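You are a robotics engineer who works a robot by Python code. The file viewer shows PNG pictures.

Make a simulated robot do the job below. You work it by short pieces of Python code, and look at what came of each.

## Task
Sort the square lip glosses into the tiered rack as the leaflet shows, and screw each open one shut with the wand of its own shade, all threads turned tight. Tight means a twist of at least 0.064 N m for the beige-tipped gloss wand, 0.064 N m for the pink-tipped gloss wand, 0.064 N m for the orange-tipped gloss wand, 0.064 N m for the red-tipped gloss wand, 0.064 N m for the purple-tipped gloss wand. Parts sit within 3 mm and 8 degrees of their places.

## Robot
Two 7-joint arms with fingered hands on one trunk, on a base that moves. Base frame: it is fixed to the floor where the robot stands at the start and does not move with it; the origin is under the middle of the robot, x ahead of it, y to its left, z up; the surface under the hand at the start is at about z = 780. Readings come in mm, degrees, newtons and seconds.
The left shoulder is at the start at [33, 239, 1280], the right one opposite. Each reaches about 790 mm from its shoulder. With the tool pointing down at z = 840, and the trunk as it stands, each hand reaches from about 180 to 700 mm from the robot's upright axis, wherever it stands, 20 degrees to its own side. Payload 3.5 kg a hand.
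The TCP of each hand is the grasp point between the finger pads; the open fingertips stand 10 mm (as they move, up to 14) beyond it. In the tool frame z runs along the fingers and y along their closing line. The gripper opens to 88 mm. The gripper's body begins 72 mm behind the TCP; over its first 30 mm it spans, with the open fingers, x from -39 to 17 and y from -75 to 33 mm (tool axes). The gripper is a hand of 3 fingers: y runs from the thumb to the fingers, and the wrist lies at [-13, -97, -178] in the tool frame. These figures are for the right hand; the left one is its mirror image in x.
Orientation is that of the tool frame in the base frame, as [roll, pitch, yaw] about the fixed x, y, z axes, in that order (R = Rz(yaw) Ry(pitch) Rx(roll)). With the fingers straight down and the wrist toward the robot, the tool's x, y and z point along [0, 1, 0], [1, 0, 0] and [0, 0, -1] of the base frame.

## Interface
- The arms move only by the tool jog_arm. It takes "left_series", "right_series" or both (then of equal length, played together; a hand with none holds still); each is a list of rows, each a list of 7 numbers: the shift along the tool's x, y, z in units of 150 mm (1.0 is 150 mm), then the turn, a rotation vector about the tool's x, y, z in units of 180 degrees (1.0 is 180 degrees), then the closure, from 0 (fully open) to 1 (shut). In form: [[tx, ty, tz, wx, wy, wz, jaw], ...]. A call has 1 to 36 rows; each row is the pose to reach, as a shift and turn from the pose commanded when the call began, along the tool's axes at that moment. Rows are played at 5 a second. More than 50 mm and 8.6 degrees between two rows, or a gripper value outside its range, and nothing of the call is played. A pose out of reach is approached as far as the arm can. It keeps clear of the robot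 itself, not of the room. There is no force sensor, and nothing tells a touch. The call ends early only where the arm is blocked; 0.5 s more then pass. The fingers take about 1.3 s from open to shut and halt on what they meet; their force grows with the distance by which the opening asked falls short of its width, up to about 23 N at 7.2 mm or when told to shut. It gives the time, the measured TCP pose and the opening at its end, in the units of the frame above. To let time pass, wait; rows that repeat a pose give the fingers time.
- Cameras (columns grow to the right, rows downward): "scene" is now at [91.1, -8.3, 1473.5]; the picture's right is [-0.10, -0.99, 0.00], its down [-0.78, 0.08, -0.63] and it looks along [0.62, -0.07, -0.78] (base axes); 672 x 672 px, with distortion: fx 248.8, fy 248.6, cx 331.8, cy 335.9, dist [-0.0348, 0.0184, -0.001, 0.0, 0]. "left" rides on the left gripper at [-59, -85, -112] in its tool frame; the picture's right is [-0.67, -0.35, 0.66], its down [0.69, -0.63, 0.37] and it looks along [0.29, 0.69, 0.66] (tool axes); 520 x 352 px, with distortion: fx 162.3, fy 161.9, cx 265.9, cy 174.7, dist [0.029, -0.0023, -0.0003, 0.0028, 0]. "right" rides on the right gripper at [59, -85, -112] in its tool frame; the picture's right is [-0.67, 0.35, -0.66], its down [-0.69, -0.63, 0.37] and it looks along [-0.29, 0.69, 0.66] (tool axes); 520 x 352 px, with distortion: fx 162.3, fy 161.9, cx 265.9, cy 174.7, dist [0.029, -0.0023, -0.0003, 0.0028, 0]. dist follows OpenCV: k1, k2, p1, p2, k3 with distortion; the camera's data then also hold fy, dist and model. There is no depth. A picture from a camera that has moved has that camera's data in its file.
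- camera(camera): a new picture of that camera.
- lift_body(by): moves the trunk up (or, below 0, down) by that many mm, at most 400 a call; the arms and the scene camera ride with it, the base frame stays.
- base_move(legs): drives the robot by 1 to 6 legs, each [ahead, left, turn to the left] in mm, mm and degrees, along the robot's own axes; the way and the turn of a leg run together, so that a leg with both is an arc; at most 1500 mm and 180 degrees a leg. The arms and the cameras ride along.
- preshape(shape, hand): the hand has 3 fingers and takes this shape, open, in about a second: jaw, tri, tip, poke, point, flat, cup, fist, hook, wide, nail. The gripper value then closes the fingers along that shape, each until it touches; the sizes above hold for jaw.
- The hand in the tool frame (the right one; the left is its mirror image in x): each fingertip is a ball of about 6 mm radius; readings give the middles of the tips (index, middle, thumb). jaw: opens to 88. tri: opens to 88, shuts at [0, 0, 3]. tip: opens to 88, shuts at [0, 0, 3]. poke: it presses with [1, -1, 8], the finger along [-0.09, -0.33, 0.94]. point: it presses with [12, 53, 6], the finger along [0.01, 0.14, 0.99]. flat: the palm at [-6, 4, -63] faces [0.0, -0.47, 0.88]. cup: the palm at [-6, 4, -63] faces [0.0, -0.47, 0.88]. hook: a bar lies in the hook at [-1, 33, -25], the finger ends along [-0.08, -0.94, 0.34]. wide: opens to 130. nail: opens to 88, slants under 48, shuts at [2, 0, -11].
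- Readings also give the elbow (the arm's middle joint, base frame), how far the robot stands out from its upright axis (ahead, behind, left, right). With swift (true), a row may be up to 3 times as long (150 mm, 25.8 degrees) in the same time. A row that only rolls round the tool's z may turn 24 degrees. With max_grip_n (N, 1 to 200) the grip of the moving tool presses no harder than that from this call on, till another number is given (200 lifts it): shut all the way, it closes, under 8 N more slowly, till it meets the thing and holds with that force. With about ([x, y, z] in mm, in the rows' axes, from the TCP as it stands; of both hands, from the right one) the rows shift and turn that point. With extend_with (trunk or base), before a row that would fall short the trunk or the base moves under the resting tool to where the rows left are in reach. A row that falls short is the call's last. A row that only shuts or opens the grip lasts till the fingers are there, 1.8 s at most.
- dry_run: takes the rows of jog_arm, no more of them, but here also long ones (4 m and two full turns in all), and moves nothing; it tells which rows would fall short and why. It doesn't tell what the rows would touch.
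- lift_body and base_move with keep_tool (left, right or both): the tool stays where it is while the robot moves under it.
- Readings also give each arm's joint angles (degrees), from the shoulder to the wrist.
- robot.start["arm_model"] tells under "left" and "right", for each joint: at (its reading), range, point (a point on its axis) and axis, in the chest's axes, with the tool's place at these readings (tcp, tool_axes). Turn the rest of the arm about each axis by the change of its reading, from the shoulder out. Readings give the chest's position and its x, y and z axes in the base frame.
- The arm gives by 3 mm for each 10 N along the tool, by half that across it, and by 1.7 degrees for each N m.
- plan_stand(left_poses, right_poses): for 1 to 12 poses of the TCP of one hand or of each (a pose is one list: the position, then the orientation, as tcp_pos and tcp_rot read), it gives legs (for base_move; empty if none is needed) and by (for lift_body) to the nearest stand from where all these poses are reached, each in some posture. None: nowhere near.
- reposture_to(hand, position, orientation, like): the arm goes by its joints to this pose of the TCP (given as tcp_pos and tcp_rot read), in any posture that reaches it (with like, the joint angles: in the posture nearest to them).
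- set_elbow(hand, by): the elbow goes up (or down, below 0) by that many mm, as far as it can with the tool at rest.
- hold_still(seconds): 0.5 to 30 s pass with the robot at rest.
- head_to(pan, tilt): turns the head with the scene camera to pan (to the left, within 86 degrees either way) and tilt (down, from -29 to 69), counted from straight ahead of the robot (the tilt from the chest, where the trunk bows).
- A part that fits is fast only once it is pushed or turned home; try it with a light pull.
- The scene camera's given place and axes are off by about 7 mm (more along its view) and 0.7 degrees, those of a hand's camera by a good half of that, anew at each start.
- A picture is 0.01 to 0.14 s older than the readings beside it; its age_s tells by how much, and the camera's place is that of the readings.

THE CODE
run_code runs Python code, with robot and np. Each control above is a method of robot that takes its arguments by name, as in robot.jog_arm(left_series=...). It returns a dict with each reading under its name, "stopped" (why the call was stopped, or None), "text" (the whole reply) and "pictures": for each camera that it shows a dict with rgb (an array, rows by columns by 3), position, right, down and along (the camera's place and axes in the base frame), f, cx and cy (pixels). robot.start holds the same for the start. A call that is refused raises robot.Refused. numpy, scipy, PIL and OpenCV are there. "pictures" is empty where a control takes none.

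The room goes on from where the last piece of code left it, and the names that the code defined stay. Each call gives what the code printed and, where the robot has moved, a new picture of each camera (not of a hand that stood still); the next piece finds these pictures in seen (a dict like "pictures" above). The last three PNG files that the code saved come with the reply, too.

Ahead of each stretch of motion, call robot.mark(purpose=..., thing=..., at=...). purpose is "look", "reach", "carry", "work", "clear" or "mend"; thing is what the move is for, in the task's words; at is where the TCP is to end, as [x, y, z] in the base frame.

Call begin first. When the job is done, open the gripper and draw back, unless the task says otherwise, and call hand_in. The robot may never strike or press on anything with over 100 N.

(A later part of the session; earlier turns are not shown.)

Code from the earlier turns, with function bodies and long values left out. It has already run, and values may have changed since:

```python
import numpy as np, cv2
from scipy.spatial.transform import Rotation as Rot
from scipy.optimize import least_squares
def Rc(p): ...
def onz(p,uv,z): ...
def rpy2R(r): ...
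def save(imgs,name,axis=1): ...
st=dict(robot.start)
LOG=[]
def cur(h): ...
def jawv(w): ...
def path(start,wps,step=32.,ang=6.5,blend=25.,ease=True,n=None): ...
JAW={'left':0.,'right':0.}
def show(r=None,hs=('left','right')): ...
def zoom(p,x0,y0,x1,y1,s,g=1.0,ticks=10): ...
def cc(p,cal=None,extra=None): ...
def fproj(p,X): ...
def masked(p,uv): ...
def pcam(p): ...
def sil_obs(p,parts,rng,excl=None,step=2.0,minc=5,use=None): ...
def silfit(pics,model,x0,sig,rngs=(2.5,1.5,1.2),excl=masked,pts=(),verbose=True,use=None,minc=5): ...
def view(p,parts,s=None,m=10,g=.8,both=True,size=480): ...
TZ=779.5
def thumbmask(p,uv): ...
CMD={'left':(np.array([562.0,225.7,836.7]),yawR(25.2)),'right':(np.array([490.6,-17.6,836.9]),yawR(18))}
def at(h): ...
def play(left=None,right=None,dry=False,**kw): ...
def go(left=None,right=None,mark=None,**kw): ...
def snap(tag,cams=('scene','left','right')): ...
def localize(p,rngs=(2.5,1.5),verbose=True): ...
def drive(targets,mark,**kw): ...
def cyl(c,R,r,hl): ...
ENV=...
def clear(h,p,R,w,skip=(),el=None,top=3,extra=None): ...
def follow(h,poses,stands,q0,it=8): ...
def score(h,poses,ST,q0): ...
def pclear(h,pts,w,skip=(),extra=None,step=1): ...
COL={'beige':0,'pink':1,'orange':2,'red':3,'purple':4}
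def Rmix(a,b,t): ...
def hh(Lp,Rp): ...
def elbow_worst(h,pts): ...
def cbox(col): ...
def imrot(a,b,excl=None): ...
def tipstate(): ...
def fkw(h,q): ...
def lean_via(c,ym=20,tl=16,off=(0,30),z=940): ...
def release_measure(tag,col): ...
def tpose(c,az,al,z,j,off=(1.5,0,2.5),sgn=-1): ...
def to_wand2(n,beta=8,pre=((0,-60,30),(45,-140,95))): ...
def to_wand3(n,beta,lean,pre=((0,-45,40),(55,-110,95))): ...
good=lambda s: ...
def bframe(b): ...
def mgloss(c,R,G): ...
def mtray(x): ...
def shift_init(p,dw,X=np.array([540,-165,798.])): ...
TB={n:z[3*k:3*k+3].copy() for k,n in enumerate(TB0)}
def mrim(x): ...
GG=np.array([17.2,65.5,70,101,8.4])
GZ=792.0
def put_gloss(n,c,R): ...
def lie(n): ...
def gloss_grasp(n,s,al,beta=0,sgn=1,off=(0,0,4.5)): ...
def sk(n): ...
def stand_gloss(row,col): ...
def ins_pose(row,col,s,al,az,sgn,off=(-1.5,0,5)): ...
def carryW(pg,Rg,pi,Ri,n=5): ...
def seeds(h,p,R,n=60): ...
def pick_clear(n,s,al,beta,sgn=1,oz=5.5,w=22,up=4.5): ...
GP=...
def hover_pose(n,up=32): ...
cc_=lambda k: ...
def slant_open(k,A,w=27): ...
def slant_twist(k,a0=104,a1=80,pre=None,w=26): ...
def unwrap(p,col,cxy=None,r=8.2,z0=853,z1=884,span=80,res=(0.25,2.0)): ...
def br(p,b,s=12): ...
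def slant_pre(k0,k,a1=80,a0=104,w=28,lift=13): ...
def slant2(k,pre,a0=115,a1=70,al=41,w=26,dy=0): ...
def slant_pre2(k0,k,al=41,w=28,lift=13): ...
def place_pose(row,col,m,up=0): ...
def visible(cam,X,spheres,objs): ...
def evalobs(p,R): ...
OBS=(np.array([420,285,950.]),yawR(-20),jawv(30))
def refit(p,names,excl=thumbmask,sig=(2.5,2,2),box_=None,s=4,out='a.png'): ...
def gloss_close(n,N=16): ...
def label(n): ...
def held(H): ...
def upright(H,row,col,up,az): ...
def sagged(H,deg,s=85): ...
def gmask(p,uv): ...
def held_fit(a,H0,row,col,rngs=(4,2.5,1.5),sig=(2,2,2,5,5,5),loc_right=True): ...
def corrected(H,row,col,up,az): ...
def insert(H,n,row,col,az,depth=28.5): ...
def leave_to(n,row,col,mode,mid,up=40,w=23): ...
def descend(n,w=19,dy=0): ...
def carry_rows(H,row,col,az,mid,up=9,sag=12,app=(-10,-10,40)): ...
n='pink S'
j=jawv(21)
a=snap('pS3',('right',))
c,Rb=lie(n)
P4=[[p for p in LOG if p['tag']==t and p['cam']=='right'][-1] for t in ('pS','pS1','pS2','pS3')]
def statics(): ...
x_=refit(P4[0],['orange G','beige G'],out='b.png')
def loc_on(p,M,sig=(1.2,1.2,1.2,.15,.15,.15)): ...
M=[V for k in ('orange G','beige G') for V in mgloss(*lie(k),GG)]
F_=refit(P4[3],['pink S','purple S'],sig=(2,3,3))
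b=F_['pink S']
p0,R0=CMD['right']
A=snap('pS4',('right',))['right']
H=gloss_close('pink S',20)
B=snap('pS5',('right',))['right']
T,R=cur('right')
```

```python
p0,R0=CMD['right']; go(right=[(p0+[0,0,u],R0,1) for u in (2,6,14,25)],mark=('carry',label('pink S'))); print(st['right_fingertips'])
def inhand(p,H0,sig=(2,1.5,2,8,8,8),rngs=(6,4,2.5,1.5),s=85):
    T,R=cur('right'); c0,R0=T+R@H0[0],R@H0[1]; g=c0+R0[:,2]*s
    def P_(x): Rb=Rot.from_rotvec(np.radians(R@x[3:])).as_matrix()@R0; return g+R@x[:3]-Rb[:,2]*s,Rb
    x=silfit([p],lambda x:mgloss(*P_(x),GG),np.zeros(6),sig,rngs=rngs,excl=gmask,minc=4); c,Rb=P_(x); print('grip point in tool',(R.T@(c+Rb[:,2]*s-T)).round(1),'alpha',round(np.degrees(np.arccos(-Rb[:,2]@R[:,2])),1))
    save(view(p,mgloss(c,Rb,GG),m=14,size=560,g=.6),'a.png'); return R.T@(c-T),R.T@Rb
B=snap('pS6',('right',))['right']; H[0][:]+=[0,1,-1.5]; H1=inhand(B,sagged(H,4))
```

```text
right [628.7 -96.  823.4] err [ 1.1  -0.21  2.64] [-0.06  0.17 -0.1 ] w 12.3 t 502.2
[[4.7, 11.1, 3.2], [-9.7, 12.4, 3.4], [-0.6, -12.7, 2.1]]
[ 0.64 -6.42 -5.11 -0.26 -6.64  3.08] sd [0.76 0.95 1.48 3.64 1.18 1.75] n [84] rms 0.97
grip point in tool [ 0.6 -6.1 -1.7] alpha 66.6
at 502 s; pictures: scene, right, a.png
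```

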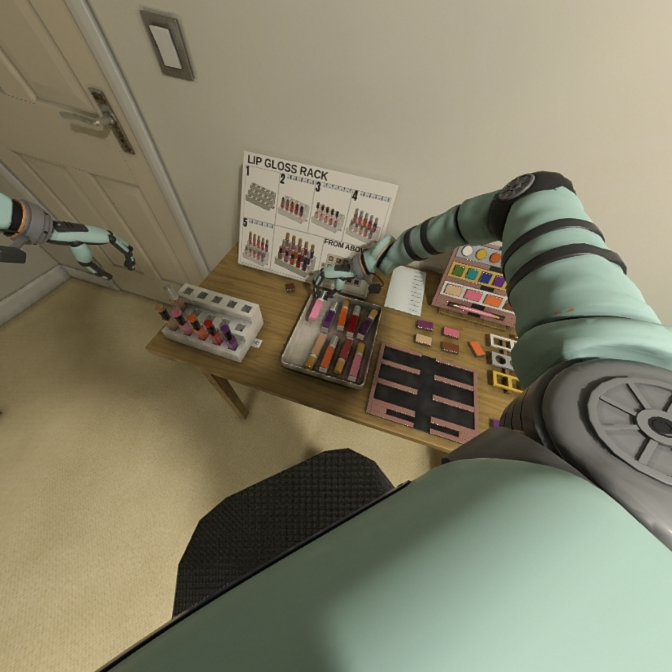

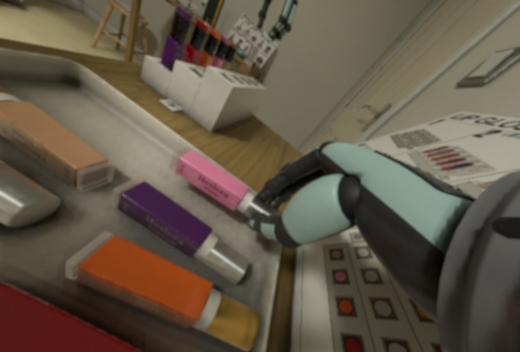

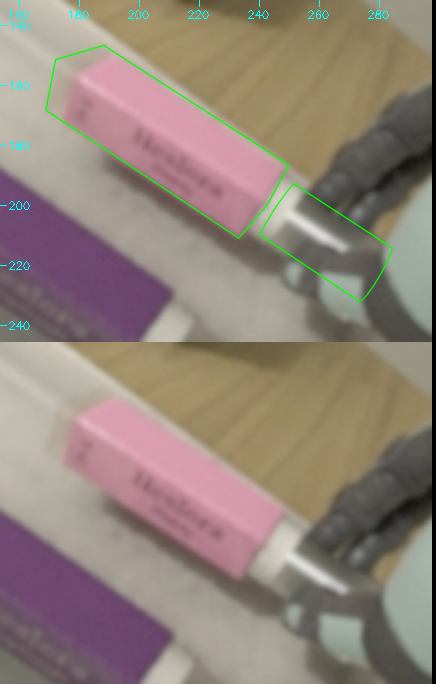

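```python
H1=inhand(B,sagged(H,11),sig=(2,.3,1.5,4,5,1.5),rngs=(3,2,1.5))
def carry2(Hs,row,col,az,mid,up=8,app=(5,-20,45)):
    p0,R0=CMD['right']; tgt,Rt=upright(Hs,row,col,up,az)
    W=[(p0+[-6,5,50],Rmix(R0,Rt,.05),1),(np.array(mid,float),Rmix(R0,Rt,.55),1),(tgt+app,Rmix(R0,Rt,.97),1),(tgt+[0,0,14],Rt,1)]
    Rp=path(at('right'),W,step=34,ang=6.5,blend=22)+[(tgt+[0,0,4],Rt,1),(tgt,Rt,1)]
    c1=pclear('right',Rp[3:-2],16,extra=held(Hs)); c2=clear('right',tgt-[0,0,up+28],Rt,21); okk=play(None,Rp+[(tgt-[0,0,up+29],Rt,1)],dry=True)
    print(len(Rp),'held',c1,hh([at('left')],Rp),elbow_worst('right',Rp),okk,c2); assert okk and c1[1][0]>6; return Rp
Rp=carry2(H1,1,1,14,[545,20,985])
go(right=Rp,mark=('carry',label('pink S'))); a=snap('pS_h',('left','right')); H2=held_fit(a,H1,1,1,sig=(2,1.5,2,4,4,5))
```

```text
[ 4.5  -9.84 -9.72  0.42 -4.66  7.27] sd [0.58 1.   1.52 2.57 0.83 1.71] n [89] rms 3.6
grip point in tool [ 4.5 -9.5 -6.3] alpha 61.5
20 held (14, (10.6, 'tier2', 'held')) (53, 17) (array([ 432., -354.,  900.,  497.]), np.float64(405.0), np.float64(501.0)) True [(-8.2, 'g_r10cap', 'mid0'), (-1.7, 'c_beige', 'idx1'), (6.0, 'g_r10', 'idx0')]
right [447.6 180.8 929.5] err [ 1.03 -0.22  1.  ] [0.27 0.3  0.06] w 0.1 t 507.3
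loc left [ 0.18 -0.62 -0.06  0.13  0.05 -0.02] 41 0.74
loc right [-0.09 -1.61  0.26 -0.28 -0.04  0.07] 64 0.92
[ 5.    0.2  -6.8   2.2   1.29  1.67] sd [0.57 0.7  0.55 0.69 0.57 5.08] n [8, 20] rms 1.08
foot-hole [3.63 3.59 2.28] lean [ 1.6 -2.4] yaw 1.8 alpha 62.2
at 507 s; pictures: scene, right, a.png
```

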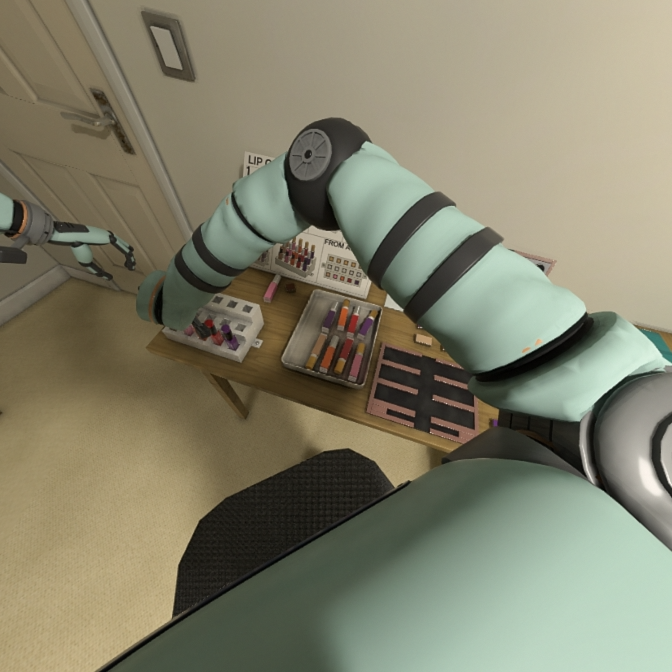

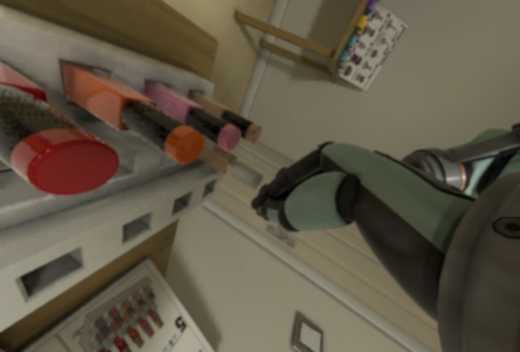

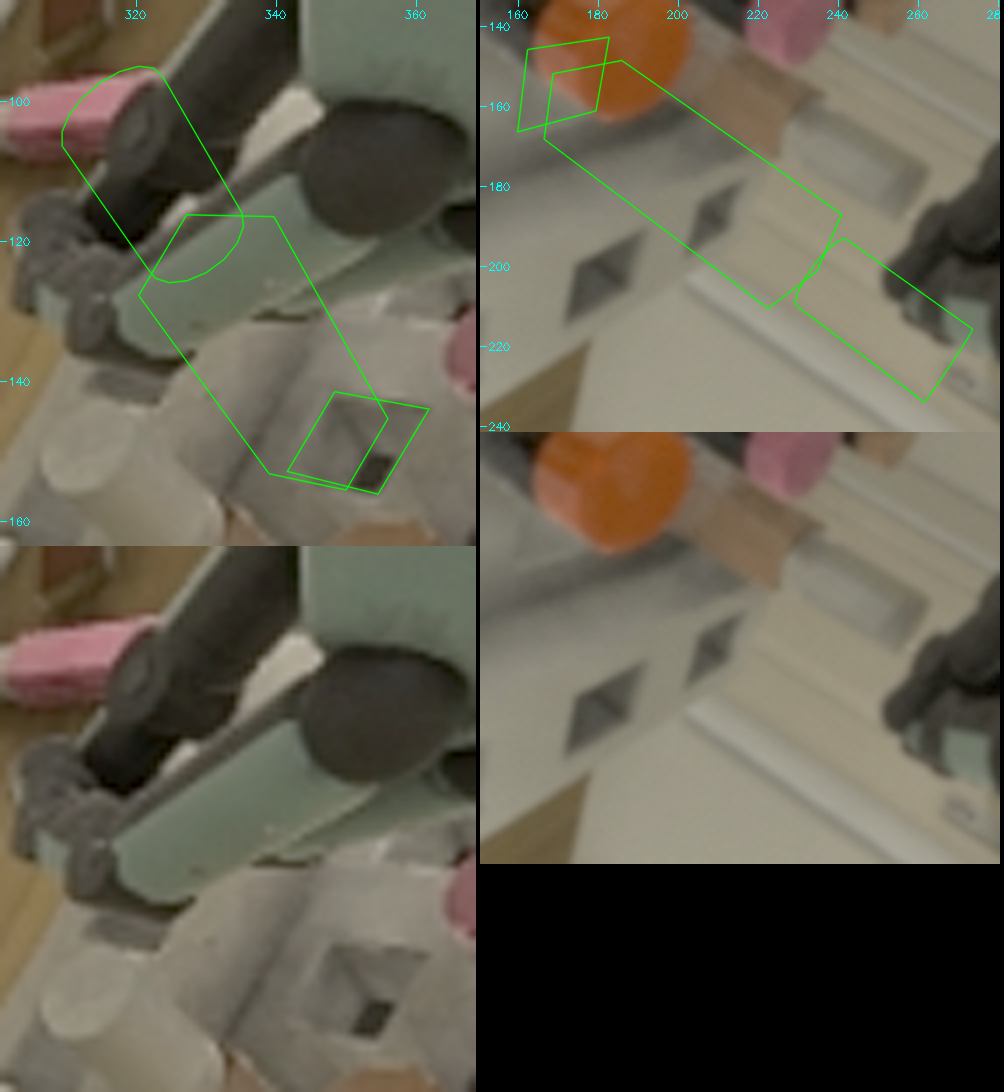

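```python
a=snap('dropped'); prev=[p for p in LOG if p['tag']=='pS'] ; ps={p['cam']:p for p in prev}
save([zoom(ps['scene'],230,250,330,330,7,.8),zoom(a['scene'],230,250,330,330,7,.8)],'a.png')
save([zoom(ps['left'],270,50,370,130,7,.8),zoom(a['left'],270,50,370,130,7,.8)],'b.png')
print(onz(pcam(a['scene']),[[267,299],[276,276],[290,287]],790)); show()
```

```text
[[583.37  54.86 790.  ]
 [677.97  71.97 790.  ]
 [651.52  13.9  790.  ]]
left [419.1, 286.4, 952.5] [179.9, -0.1, 69.9] w 30.1 q [91.2, 46.8, -82.1, 50.0, 144.9, -67.0, -33.4] el [72.7, 195.7, 1162.4]
right [447.6, 180.8, 929.5] [-163.7, 60.0, -144.7] w 0.1 q [115.8, 12.1, -118.6, 79.8, 48.9, -57.4, 58.7] el [418.9, -164.8, 1218.6]
t 507.3 chest [66.5, -288.6, 1143.1] base [54.6, -303.2, 43.2] stopped None
at 507 s; pictures: a.png, b.png
```

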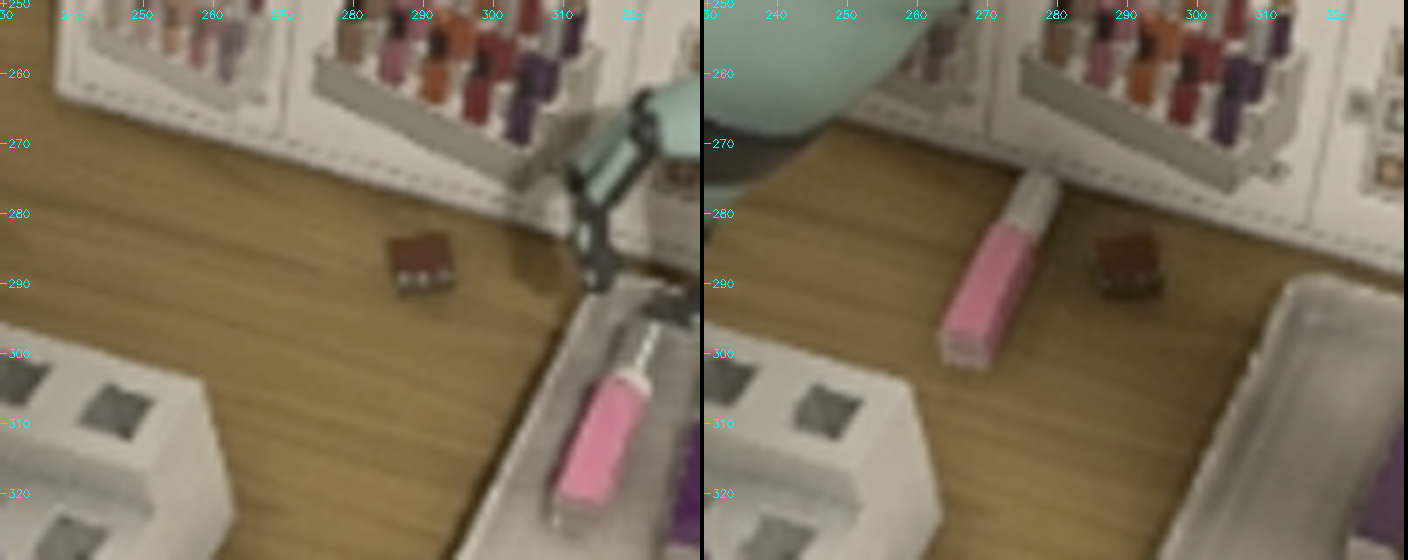

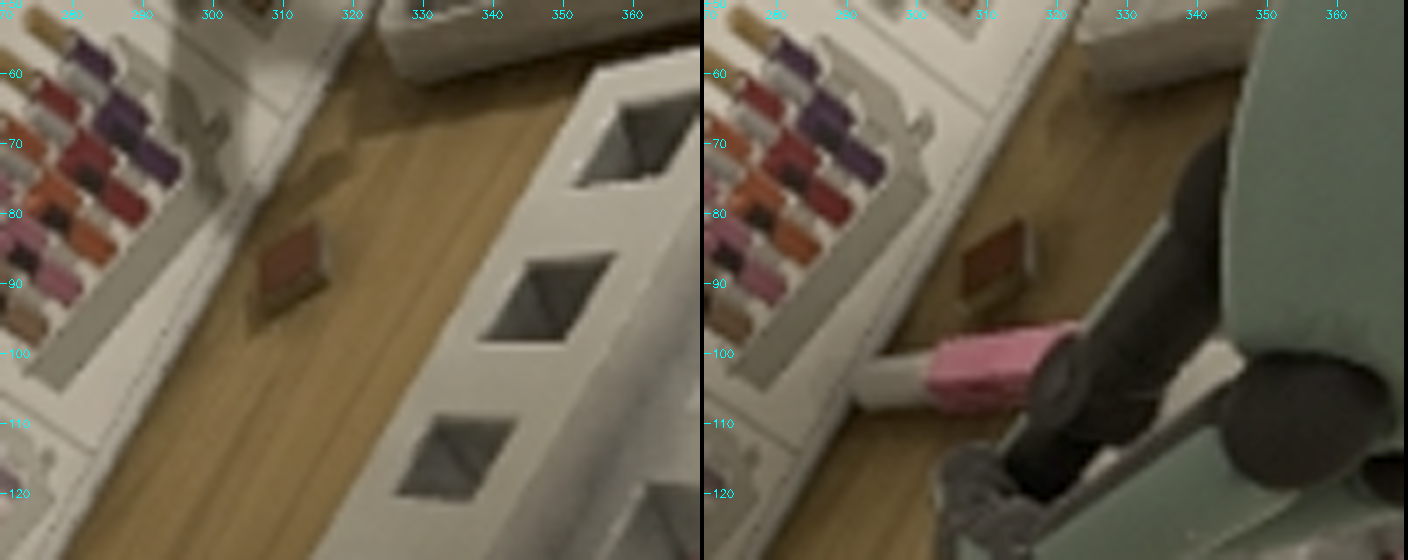

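```python
def silfit(pics,model,x0,sig,rngs=(2.5,1.5,1.2),excl=masked,pts=(),verbose=True,use=None,minc=5,start=None):
    x0=np.array(x0,float); x=x0.copy() if start is None else np.array(start,float); sig=np.array(sig,float); Q=[pcam(p) for p in pics]
    rob=lambda r:np.sign(r)*np.sqrt(np.log1p(r*r))
    for rng in rngs:
        OBS_=[sil_obs(p,model(x),rng,excl,use=use,minc=minc) for p in pics]
        def res(x):
            M=model(x); e=[(x-x0)/sig]
            for q,O in zip(Q,OBS_):
                for k,I,J,T,uv,n in O:
                    V=M[k]; e.append(rob(((fproj(q,V[I]+(V[J]-V[I])*T[:,None])-uv)*n).sum(1)/.5)*.7)
            for p,f,uv,s in pts: e.append((fproj(pcam(p),f(x))[0]-uv)/s)
            return np.concatenate(e)
        sol=least_squares(res,x,x_scale='jac'); x=sol.x
    if verbose: print(x,'sd',np.sqrt(np.diag(np.linalg.inv(sol.jac.T@sol.jac))),'n',[sum(len(o[1]) for o in O) for O in OBS_],'rms',round(float(np.sqrt(np.mean(sol.fun**2))),2))
    return x
def inhand(p,H0,sig=(2,.3,2,5,6,1.5),rngs=(4,2.5,1.5),s=85,out='a.png'):
    p=dict(p); p['dx']=np.zeros(6); T=np.array(p['st']['right_tcp_pos']); R=rpy2R(p['st']['right_tcp_rot']); tp=np.array(p['st']['right_fingertips']); g0=H0[0]+H0[1][:,2]*s; g0[1]=(tp[:2,1].mean()+tp[2,1])/2; R0=R@H0[1]; g=T+R@g0
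    def P_(x): Rb=Rot.from_rotvec(np.radians(R@x[3:])).as_matrix()@R0; return g+R@x[:3]-Rb[:,2]*s,Rb
    x=silfit([p],lambda x:mgloss(*P_(x),GG),np.zeros(6),sig,rngs=rngs,excl=gmask,minc=4,verbose=False); c,Rb=P_(x); gp_=R.T@(c+Rb[:,2]*s-T); ax=R.T@Rb[:,2]
    print(p['tag'],'grip point in tool',gp_.round(1),'axis z at x=-2:',round(gp_[2]+(-2-gp_[0])*ax[2]/ax[0],1),'alpha',round(np.degrees(np.arccos(-ax[2])),1),'turn',x[3:].round(1),'tips',round(tp[:2,1].mean()-tp[2,1],1))
    IM.append(view(p,mgloss(c,Rb,GG),m=12,size=480,g=.6)); save(IM[-3:],out); return R.T@(c-T),R.T@Rb
IM=[]; pk=lambda t,c='right':[p for p in LOG if p['tag']==t and p['cam']==c][-1]
inhand(pk('pS2'),H); inhand(pk('pS5'),H); inhand(pk('pS6'),sagged(H,8));
```

```text
pS2 grip point in tool [0.1 0.6 1.4] axis z at x=-2: 0.8 alpha 74.8 turn [ 3.7 -2.3 -0.5] tips 22.2
pS5 grip point in tool [-0.5 -0.4  2. ] axis z at x=-2: 1.7 alpha 76.0 turn [-1.6 -1.3  2.6] tips 27.2
pS6 grip point in tool [-3.1 -0.7  7.1] axis z at x=-2: 7.4 alpha 73.8 turn [ 0.8  4.7 -1. ] tips 24.4
at 507 s; pictures: a.png
```

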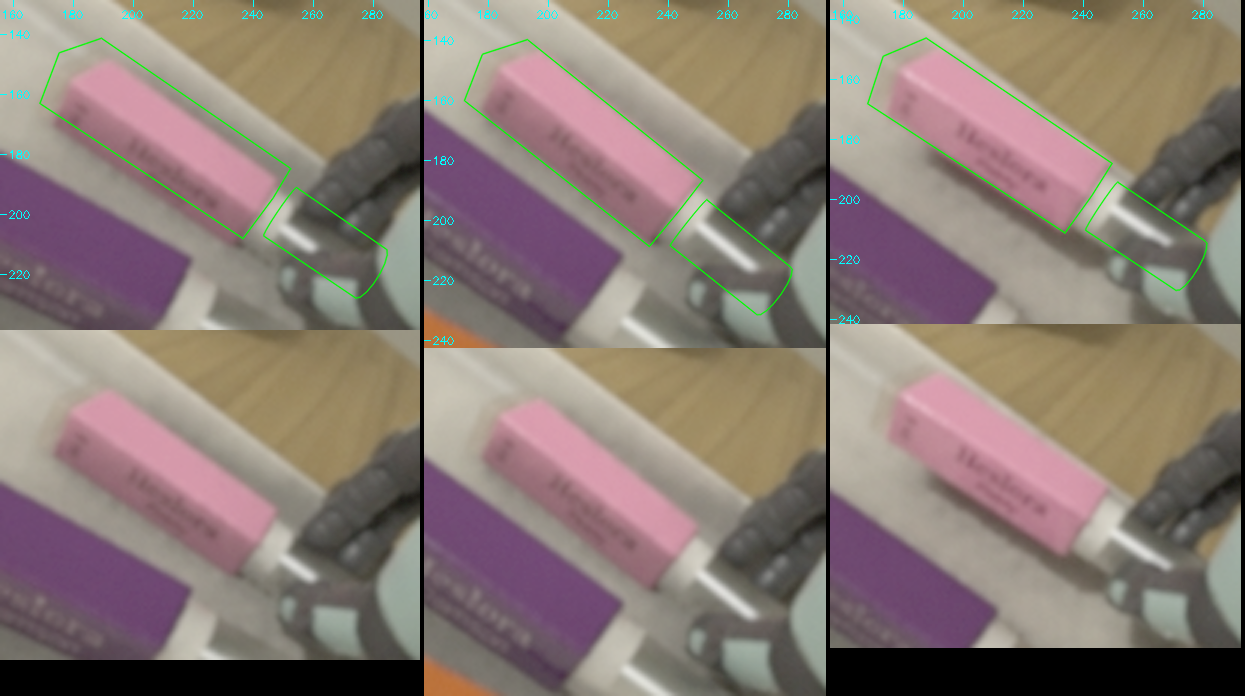

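```python
GZS={}; 
def lie(n): return np.r_[TB[n][:2],GZS.get(n,GZ)],bframe(TB[n])
n='pink S'; GZS[n]=TZ+8.6; s_,l_=a['scene'],a['left']; s_['sig']=np.r_[3,3,3,.5,.5,.5]; s_['dx']=LOG[178]['dx'].copy(); l_['boxes']=[]
print(onz(pcam(l_),[[291.5,104.3],[302.5,102.5]],788.1),onz(pcam(s_),[[267,299.5],[277.5,276]],788.1),onz(pcam(l_),[[311.5,86.5]],789),onz(pcam(s_),[[290,286.3]],789))
x=silfit([l_],lambda x:mgloss(np.r_[x[:2],GZS[n]],bframe(x),GG),[581,46,10],[5,5,5],excl=gmask,rngs=(3,2,1.5)); TB[n]=x; put_gloss(n,*lie(n))
ENV['pan']=cyl([649,7,785],np.eye(3),15,5.5)
save([view(l_,mgloss(*lie(n),GG),m=10,size=500),view(s_,mgloss(*lie(n),GG),m=10,size=500)],'a.png')
for s in (86,80,76):
    print(s,[(al,be,clear('right',*gloss_grasp(n,s,al,be,off=(-1.5,0,3.8)),24,skip=['g_'+n,'table'],top=1)[0]) for al,be in ((74,7),(78,7),(82,7),(86,7))])
```

```text
[[689.21  68.57 788.1 ]
 [651.86  62.07 788.1 ]] [[592.89  51.37 788.1 ]
 [692.4   63.1  788.1 ]] [[652.48  15.88 789.  ]] [[663.9    9.91 789.  ]]
[579.69  54.82   7.85] sd [1.86 1.94 1.5 ] n [19] rms 0.47
86 [(74, 7, (-5.8, 'leaflet', 'wrist')), (78, 7, (6.5, 'leaflet', 'wrist')), (82, 7, (16.3, 'leaflet', 'mid0')), (86, 7, (16.5, 'leaflet', 'mid0'))]
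80 [(74, 7, (-0.6, 'leaflet', 'wrist')), (78, 7, (11.6, 'leaflet', 'wrist')), (82, 7, (17.5, 'pan', 'th0')), (86, 7, (17.0, 'pan', 'th0'))]
76 [(74, 7, (2.8, 'leaflet', 'wrist')), (78, 7, (15.1, 'leaflet', 'wrist')), (82, 7, (15.8, 'pan', 'th0')), (86, 7, (15.4, 'pan', 'th0'))]
at 507 s; pictures: a.png
```

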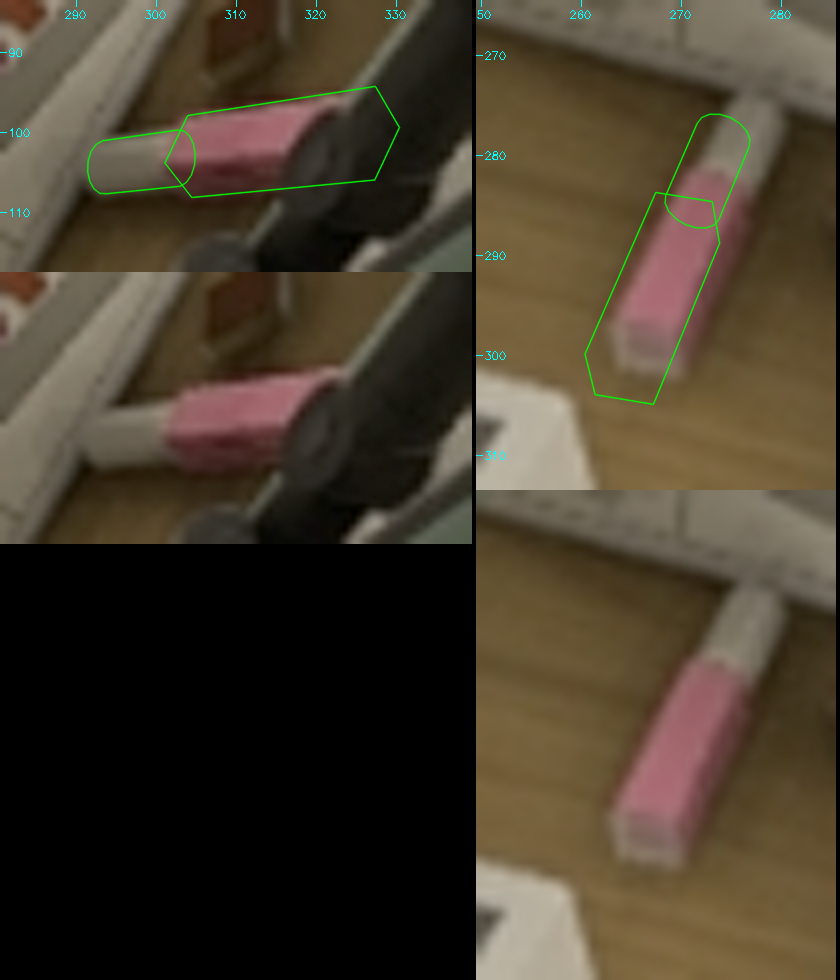

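```python
GP['pink S']=(86,81,7); OZ=3.8
def hover_pose(n,up=32): p,R=gloss_grasp(n,*GP[n],off=(-1.5,0,OZ)); return p+[0,0,up],R
p0,R0=CMD['right']; ph,Rh=hover_pose(n,35); j=jawv(27)
W=[(p0+[5,-8,25],R0,j),(np.array([560,115,950.]),Rmix(R0,Rh,.55),j),(ph+[-8,0,40],Rmix(R0,Rh,.96),j),(ph,Rh,j)]
Rp=path((p0,R0,j),W,step=34,ang=6.5,blend=22); print(len(Rp),pclear('right',Rp,27),hh([at('left')],Rp),play(None,Rp+[(ph-[0,0,36],Rh,j)],dry=True))
go(right=Rp,mark=('mend',label(n))); a=snap('pS7',('right','left')); show(hs=('right',))
l_=a['left']; x=silfit([a['right'],l_],lambda x:mgloss(np.r_[x[:2],x[3]],bframe(x),GG),np.r_[TB[n],GZS[n]],[3,3,3,1],excl=gmask,rngs=(4,2.5,1.5))
save([view(p,mgloss(np.r_[x[:2],x[3]],bframe(x),GG),m=12,size=500,g=.65) for p in(a['right'],l_)],'a.png')
```

```text
dry 18 right hand would fall short: row 15, 16, 17, 18 (row 15: the arm is stretched; short by 16.0 mm and 1.0 degrees; the last pose is in reach with the trunk moved by -150.0 mm; with extend_with the robot looks for a place from which the rows are in reach)
right fingertips at the last pose, as now bent (base frame): [[658.0, 67.0, 789.0], [672.0, 69.0, 788.0], [665.0, 68.0, 790.0]]
17 (0, (9.8, 'g_r10cap', 'idx0')) (52, 0) False
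dry 17 right hand would fall short: row 15, 16, 17 (row 15: the arm is stretched; short by 16.0 mm and 1.0 degrees; the last pose is in reach with the trunk moved by -100.0 mm; with extend_with the robot looks for a place from which the rows are in reach)
right fingertips at the last pose, as now bent (base frame): [[658.0, 67.0, 825.0], [672.0, 69.0, 824.0], [665.0, 68.0, 826.0]]
Traceback (most recent call last):
  File "code188", line 6, in <module>
    go(right=Rp,mark=('mend',label(n))); a=snap('pS7',('right','left')); show(hs=('right',))
    ~~^^^^^^^^^^^^^^^^^^^^^^^^^^^^^^^^^
  File "code18", line 22, in go
    assert play(left,right,dry=True),'dry run failed'
           ~~~~^^^^^^^^^^^^^^^^^^^^^
AssertionError: dry run failed
at 507 s; pictures: scene
```

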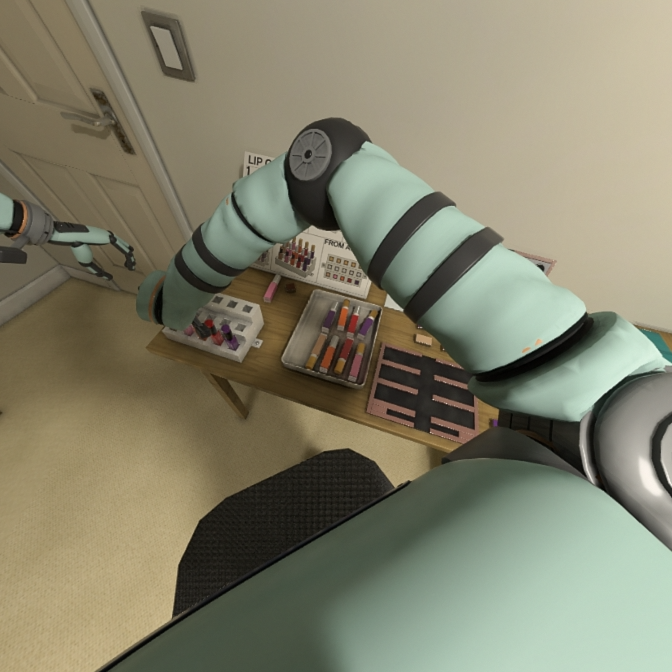

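```python
GP.update({'orange S':(87,75,8),'red S':(85,75,8),'purple S':(85,75,8),'beige G':(85,74,2),'red G':(85,76,2),'pink G':(86,76,7),'orange G':(83,76,8),'purple G':(56,80,0)})
REM=['pink S','orange S','red S','purple S','beige G','pink G','orange G','red G','purple G']
def job_chain(n):
    nm,g=n.split(); row=1 if g=='S' else 2; col=COL[nm]; away=abs(TB[n][2])<90; s,al,be=GP[n]
    pg,Rg=gloss_grasp(n,s,al,be,off=(-1.5,0,OZ)); pi,Ri=ins_pose(row,col,s,al-9,be+3 if away else 90,1 if away else -1); return carryW(pg,Rg,pi,Ri,4)
STS=[np.array([x_,y_,h_,-130]) for x_ in (30,55,85) for y_ in (-270,-240,-200,-160) for h_ in (25,35,43,52)]
qa=[43.,18,20,62,91,-110,-18]; qb=[94.3,62.5,-128.2,78.4,23.4,39.5,58.9]; qc=[20.9,37.2,-35.7,127.1,44.3,-82.6,26.0]
tab=[]
for n_ in REM:
    best=np.full(len(STS),-99.)
    for q_ in (qa,qb,qc):
        E,mg,cl,ez,Q=score('right',job_chain(n_),STS,q_); best=np.maximum(best,np.where((E<1)&(cl>15),mg,-99))
    tab.append(best)
tab=np.array(tab).T; El,Ql,_,_=follow('left',[OBS[:2]],STS,st['left_joint angles'])
for i in np.argsort(-np.sort(tab,1)[:,:2].sum(1))[:14]: print(STS[i][:3],tab[i].round(),El[0,i].round(1))
```

```text
[  30 -270   25] [-99.  33.  34.  25.  20.  30.  18.  13.  29.] 0.0
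[  30 -240   25] [-99.  28.  31.  29.  16.  26.  25.  10.  25.] 0.0
[  55 -270   25] [-99.  29.  32.  32.  17.  26.  34.   9.  25.] 0.0
[  30 -200   25] [-99.  21.  24.  21.  10.  21.  31.   7.  18.] 0.0
[  55 -240   25] [-99.  24.  27.  26.  13.  22.  38.   6.  20.] 0.0
[  30 -240   35] [-99.  18.  21.  19.   8.  17.  32. -99.  15.] 0.0
[  30 -270   52] [ -1.   8.  10.   9. -99.   7.  21. -99. -99.] 4.8
[  30 -270   43] [-99.  16.  18.  18.   6.  14.  29. -99.  12.] 0.0
[  30 -240   52] [ 22. -99. -99. -99. -99. -99.  16. -99. -99.] 0.0
[  30 -200   35] [-99.  11.  14.  12. -99.  12.  25. -99.   9.] 0.0
[  30 -200   43] [ 10. -99.   7. -99. -99. -99.  17. -99. -99.] 0.0
[  30 -200   52] [ 23. -99. -99. -99. -99. -99.  10. -99. -99.] 0.0
[  30 -160   25] [-99.  15.  17.  15.   6.  16.  28. -99.  12.] 0.0
[  30 -160   35] [-99. -99.   8.   6. -99.   7.  18. -99. -99.] 0.0
at 507 s; pictures: none, as the robot has not moved
```

```python
S2=[np.array([54.6+d*np.cos(np.radians(43.2)),-303.2+d*np.sin(np.radians(43.2)),h_,-130]) for d in (0,20,35,50,65) for h_ in (43.2,47,51)]
for q_ in (qb,qa):
    E,mg,cl,ez,Q=score('right',job_chain('pink S'),S2,q_); print([(s[:3].round().tolist(),round(m),round(c_)) for s,e,m,c_ in zip(S2,E,mg,cl) if e<1])
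print(st.get('stands out'),[k for k in st.keys()])
```

```text
[([80.0, -279.0, 51.0], 7, 187), ([91.0, -269.0, 47.0], 7, 169), ([102.0, -259.0, 43.0], 9, 151), ([102.0, -259.0, 47.0], 8, 156)]
[([69.0, -290.0, 47.0], 3, 140), ([69.0, -290.0, 51.0], 22, 138), ([80.0, -279.0, 43.0], 2, 143), ([80.0, -279.0, 47.0], 22, 141), ([80.0, -279.0, 51.0], 32, 137), ([91.0, -269.0, 43.0], 21, 144), ([91.0, -269.0, 47.0], 32, 140), ([91.0, -269.0, 51.0], 35, 135), ([102.0, -259.0, 43.0], 31, 138), ([102.0, -259.0, 47.0], 36, 133), ([102.0, -259.0, 51.0], 32, 126)]
[707.0, 256.0, 418.0, 306.0] ['stopped', 'text', 't', 'left_tcp_pos', 'left_tcp_rot', 'left_grip_width', 'left_shape', 'left_fingertips', 'left_joint angles', 'left_elbow', 'right_tcp_pos', 'right_tcp_rot', 'right_grip_width', 'right_shape', 'right_fingertips', 'right_joint angles', 'right_elbow', 'trunk travel left (down, up)', 'robot x, y, heading', 'stands out', 'chest position', 'chest axes', 'head pan, tilt', 'pictures', 'arm_model', "left joints allow a turn about the tool's z of", "right joints allow a turn about the tool's z of"]
at 507 s; pictures: none, as the robot has not moved
```

```python
n='pink S'; p0,R0=CMD['right']; j=jawv(27); ph,Rh=hover_pose(n,35)
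go(right=path((p0,R0,j),[(p0+[8,-25,32],Rmix(R0,Rh,.08),j)],step=25),mark=('mend',label(n),ph))
drive([(95,-265,46)],('mend',label(n),ph)); p0,R0=CMD['right']
W=[(np.array([565,125,950.]),Rmix(R0,Rh,.55),j),(ph+[-8,0,40],Rmix(R0,Rh,.96),j),(ph,Rh,j)]
Rp=path((p0,R0,j),W,step=34,ang=6.5,blend=22); print(len(Rp),pclear('right',Rp,27),hh([at('left')],Rp),play(None,Rp+[(ph-[0,0,36],Rh,j)],dry=True))
go(right=Rp,mark=('mend',label(n))); a=snap('pS7',('right','left')); show()
l_=a['left']; l_['boxes']=[cbox(k) for k in range(5)]; localize(l_); l_['boxes']=[]
x=silfit([a['right'],l_],lambda x:mgloss(np.r_[x[:2],x[3]],bframe(x),GG),np.r_[TB[n],GZS[n]],[3,3,3,1],excl=gmask,rngs=(4,2.5,1.5))
save([view(p,mgloss(np.r_[x[:2],x[3]],bframe(x),GG),m=12,size=500,g=.65) for p in(a['right'],l_)],'a.png')
```

```text
right [454.2 154.2 960.2] err [-0.37 -1.82 -0.3 ] [-0.14  0.01 -0.13] w 24.5 t 508.3
legs [[55.6 -1.2  2.8]] -> [95.5, -265.1, 45.9] None
15 (14, (25.4, 'g_pink Scap', 'th0')) (73, 0) True
right [662.8  66.3 828.9] err [-1.27  0.34  1.84] [-0.09  0.05 -0.14] w 25.5 t 513.8
left [430.0, 340.0, 950.7] [-179.9, -0.1, 72.7] w 30.1 q [91.3, 47.0, -82.0, 50.3, 144.9, -67.0, -33.4] el [93.8, 231.0, 1161.2]
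right [662.8, 66.3, 828.9] [173.0, -9.0, -171.2] w 25.5 q [73.6, 48.3, -76.6, 58.2, 140.6, -47.5, -36.2] el [599.0, -293.9, 1081.7]
t 513.8 chest [107.0, -249.7, 1143.1] base [95.2, -265.3, 45.9] stopped None
loc left [ 0.27 -0.1   1.17  0.   -0.01 -0.01] 148 0.77
[580.72  55.3    7.02 788.65] sd [0.19 0.24 0.26 0.25] n [95, 36] rms 0.38
at 514 s; pictures: scene, right, left, a.png
```

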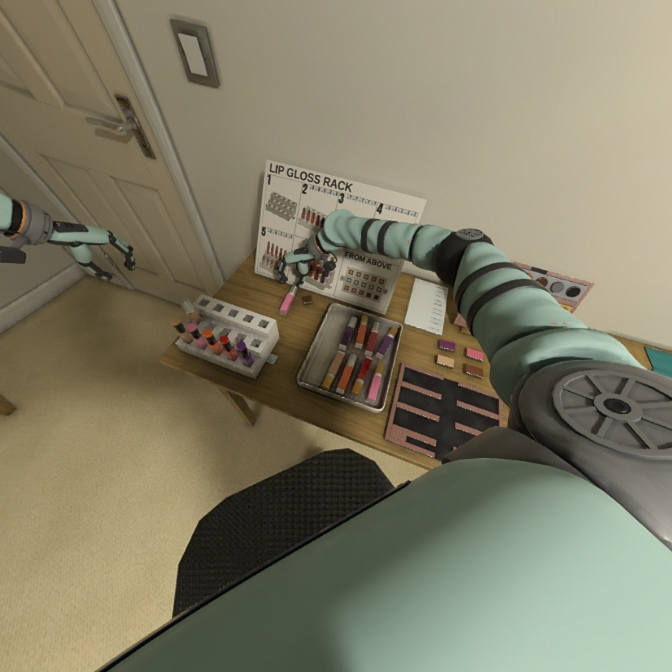

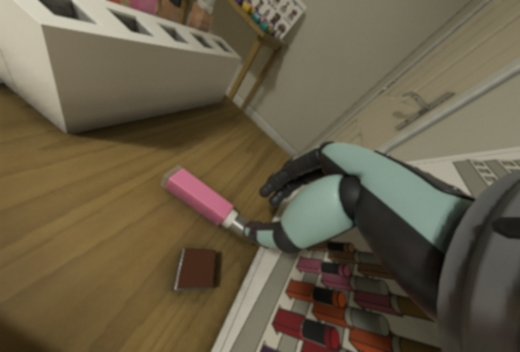

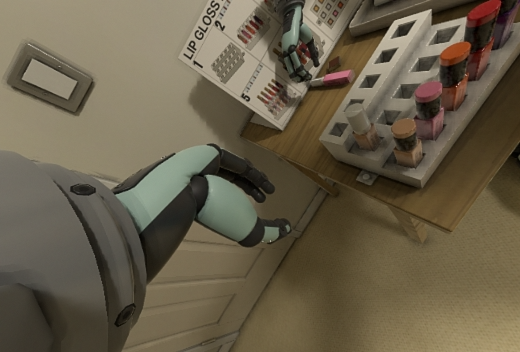

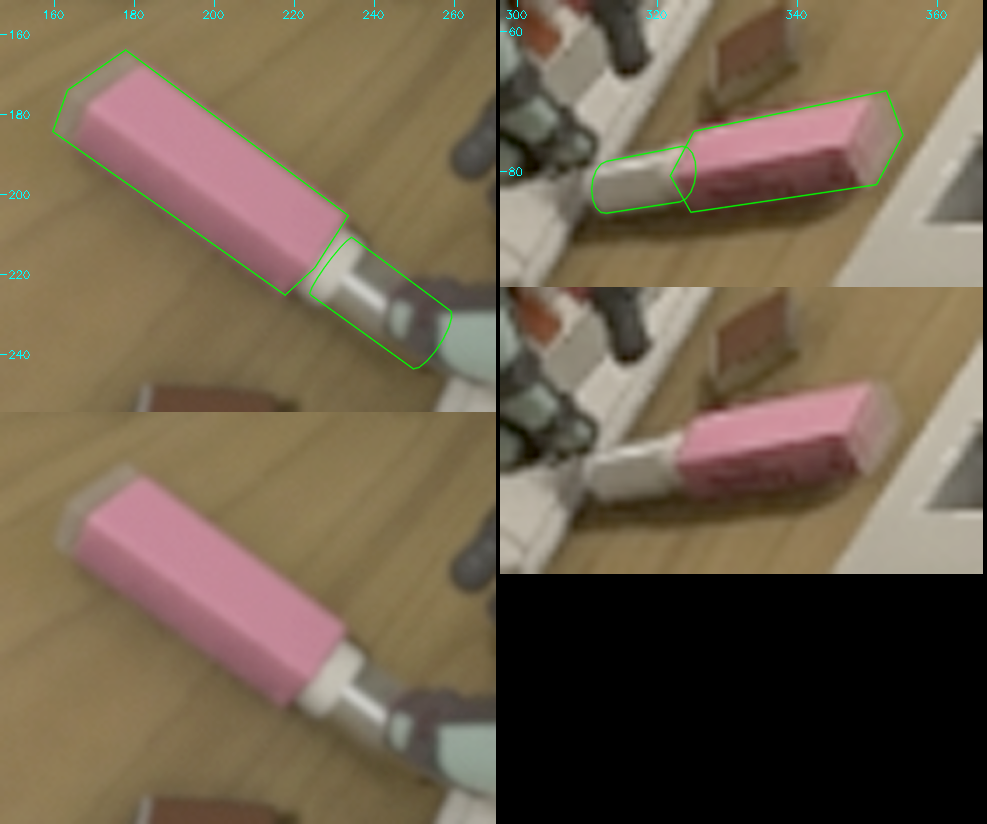

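```python
TB[n]=x[:3].copy(); GZS[n]=x[3]; put_gloss(n,*lie(n)); OZ=3.4
def descend(n,w=None,dy=0,purpose='reach'):
    pg,Rg=gloss_grasp(n,*GP[n],off=(-1.5,0,OZ)); pg=pg+[0,dy,0]; j=JAW['right'] if w is None else jawv(w); T,_=cur('right'); P0,R0=CMD['right']; e=(T-P0)*.6; u0=P0[2]-pg[2]
    print(clear('right',pg,Rg,88*(1-j)+1,skip=['g_'+n]))
    go(right=[(pg-e+[0,0,u],Rmix(R0,Rg,t),j) for u,t in ((u0-5,.4),(u0*.6,.8),(12,1),(5,1),(1.5,1),(0,1))],mark=(purpose,label(n),pg))
    T,R=cur('right'); print('off target',(T-pg).round(1),st['right_fingertips'])
    p=snap(n+' down',('right',))['right']; M=mgloss(*lie(n),GG); d=loc_on(p,M,sig=(1,1,1,.1,.1,.1)); T=T+Rc(p)@p['dx'][:3]; c,Rb=lie(n); g=R.T@(c+Rb[:,2]*GP[n][0]-T); print('cam shift',d,'cap in tool',g.round(1))
    save(view(p,M,m=20,size=520,g=.6),'a.png'); return g
g=descend(n,purpose='mend')
```

```text
[(2.3, 'table', 'th0'), (15.3, 'leaflet', 'mid0'), (17.3, 'leafstand', 'mid2')]
right [666.5  65.1 793.1] err [0.55 0.04 1.99] [ 0.12 -0.02  0.16] w 25.7 t 515.1
off target [ 1.3 -0.2  0.9] [[5.1, 20.5, 4.1], [-8.7, 18.2, 2.5], [0.1, -19.3, 3.8]]
cam shift (array([ 1.6, -2.5,  1.6]), array([-0.03,  0.01,  0.12]), 113) cap in tool [0.5 2.7 6.6]
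at 515 s; pictures: scene, right, a.png
```

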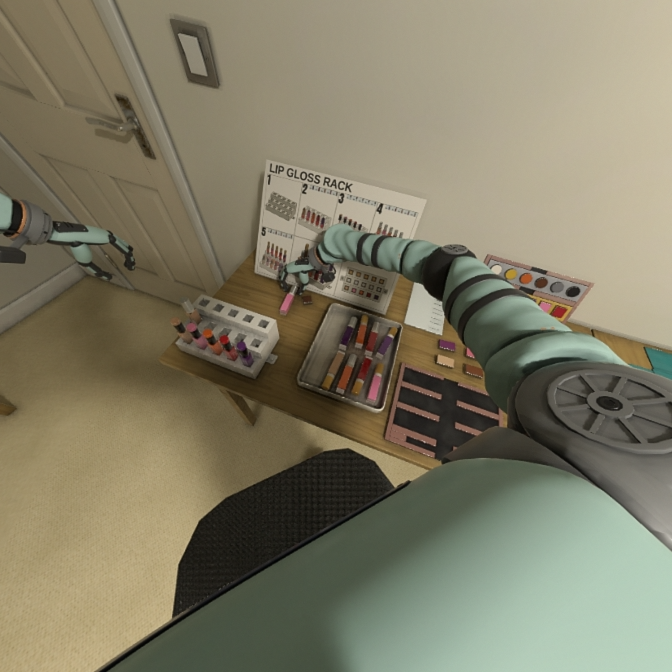

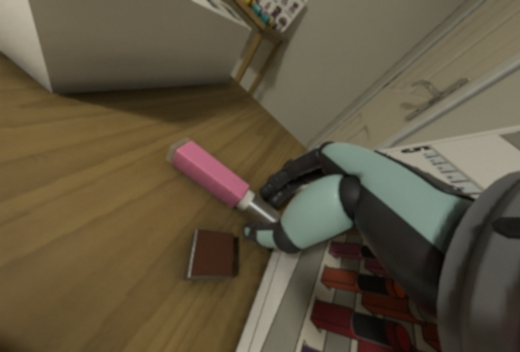

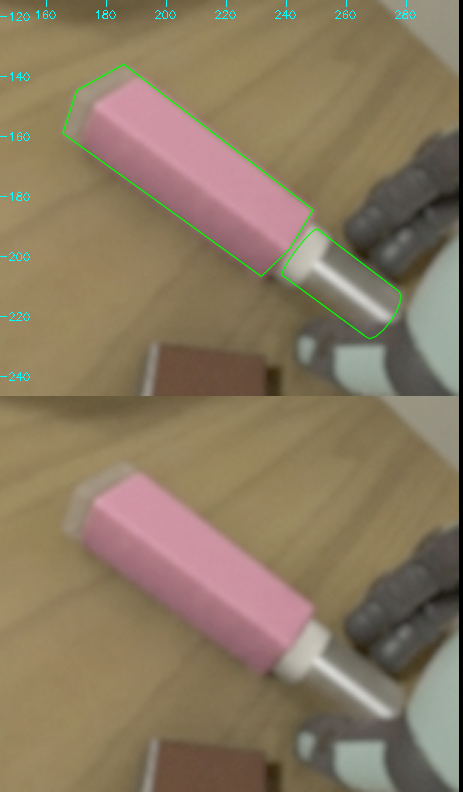

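```python
def close2(n,dz=0,N=12,purpose='reach'):
    p0,R0=CMD['right']; p0=p0+[0,0,dz]; rows=([(p0,R0,JAW['right'])] if dz else [])+[(p0,R0,1.)]
    go(right=rows,mark=(purpose,label(n)),max_grip_n=N); print(st['right_fingertips']); c,Rb=lie(n); T,R=cur('right'); H=(R.T@(c-T),R.T@Rb)
    p=snap(n+' closed',('right',))['right']; IM.clear(); return inhand(p,H,sig=(1.5,.3,2,2,2,2.5),rngs=(3,2,1.5))
H=close2(n,-1.3,purpose='mend')
```

```text
right [666.6  65.5 792.2] err [0.65 0.44 2.39] [-0.16 -0.16  0.2 ] w 13.4 t 516.4
[[4.0, 10.1, 4.4], [-9.3, 11.3, 2.8], [-0.2, -14.5, 2.3]]
pink S closed grip point in tool [ 0.7 -1.7  2.3] axis z at x=-2: 1.8 alpha 79.9 turn [-1.2 -1.2  0.8] tips 25.2
at 516 s; pictures: scene, right, a.png
```

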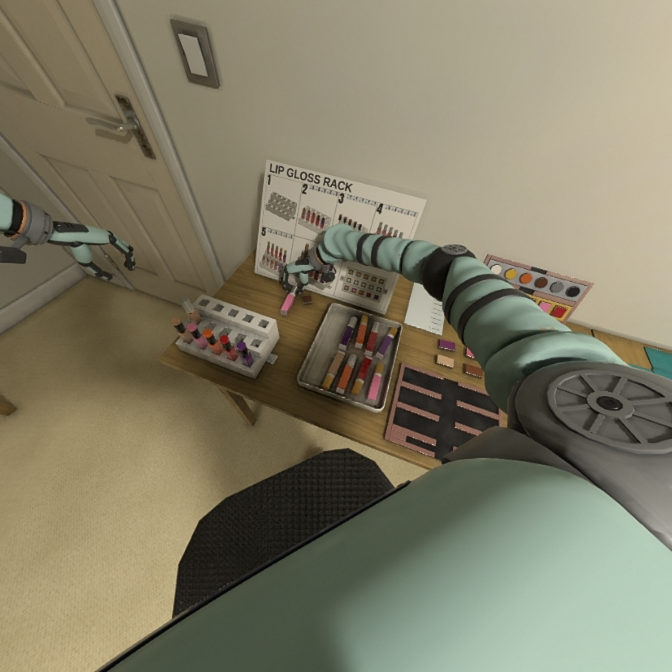

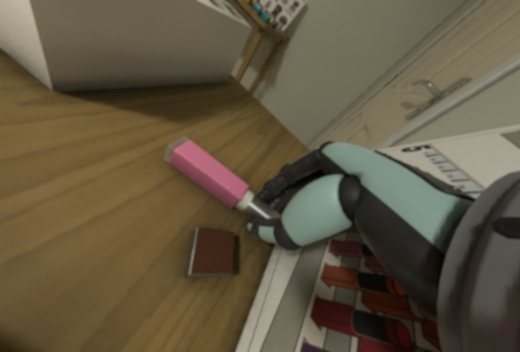

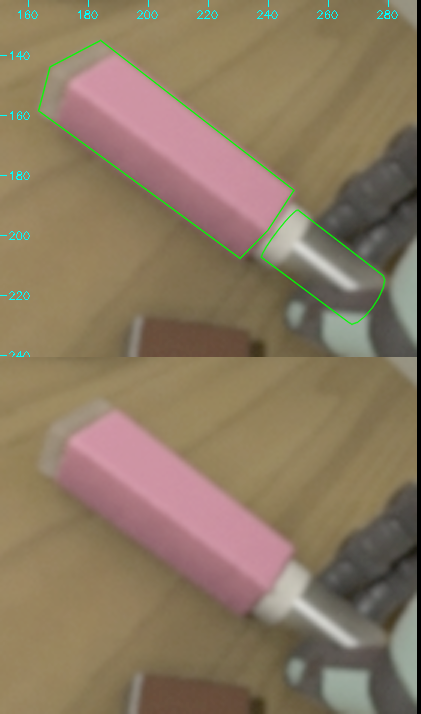

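```python
def lift_check(n,H,purpose='carry'):
    p0,R0=CMD['right']; go(right=[(p0+[0,0,u],R0,1) for u in (2,7,15,25)],mark=(purpose,label(n))); ENV.pop('g_'+n,None); ENV.pop('g_'+n+'cap',None)
    p=snap(n+' up',('right',))['right']; return inhand(p,sagged(H,4),sig=(1.5,.3,2,3,5,2),rngs=(5,3,1.5))
H1=lift_check(n,H)
```

```text
right [664.7  63.3 815.8] err [-1.25 -1.76  0.99] [-0.16 -0.16  0.2 ] w 11.8 t 517.7
pink S up grip point in tool [ 0.6 -1.5  1.8] axis z at x=-2: 1.2 alpha 77.5 turn [-2.9  1.5 -1.4] tips 24.7
at 518 s; pictures: scene, right, a.png
```

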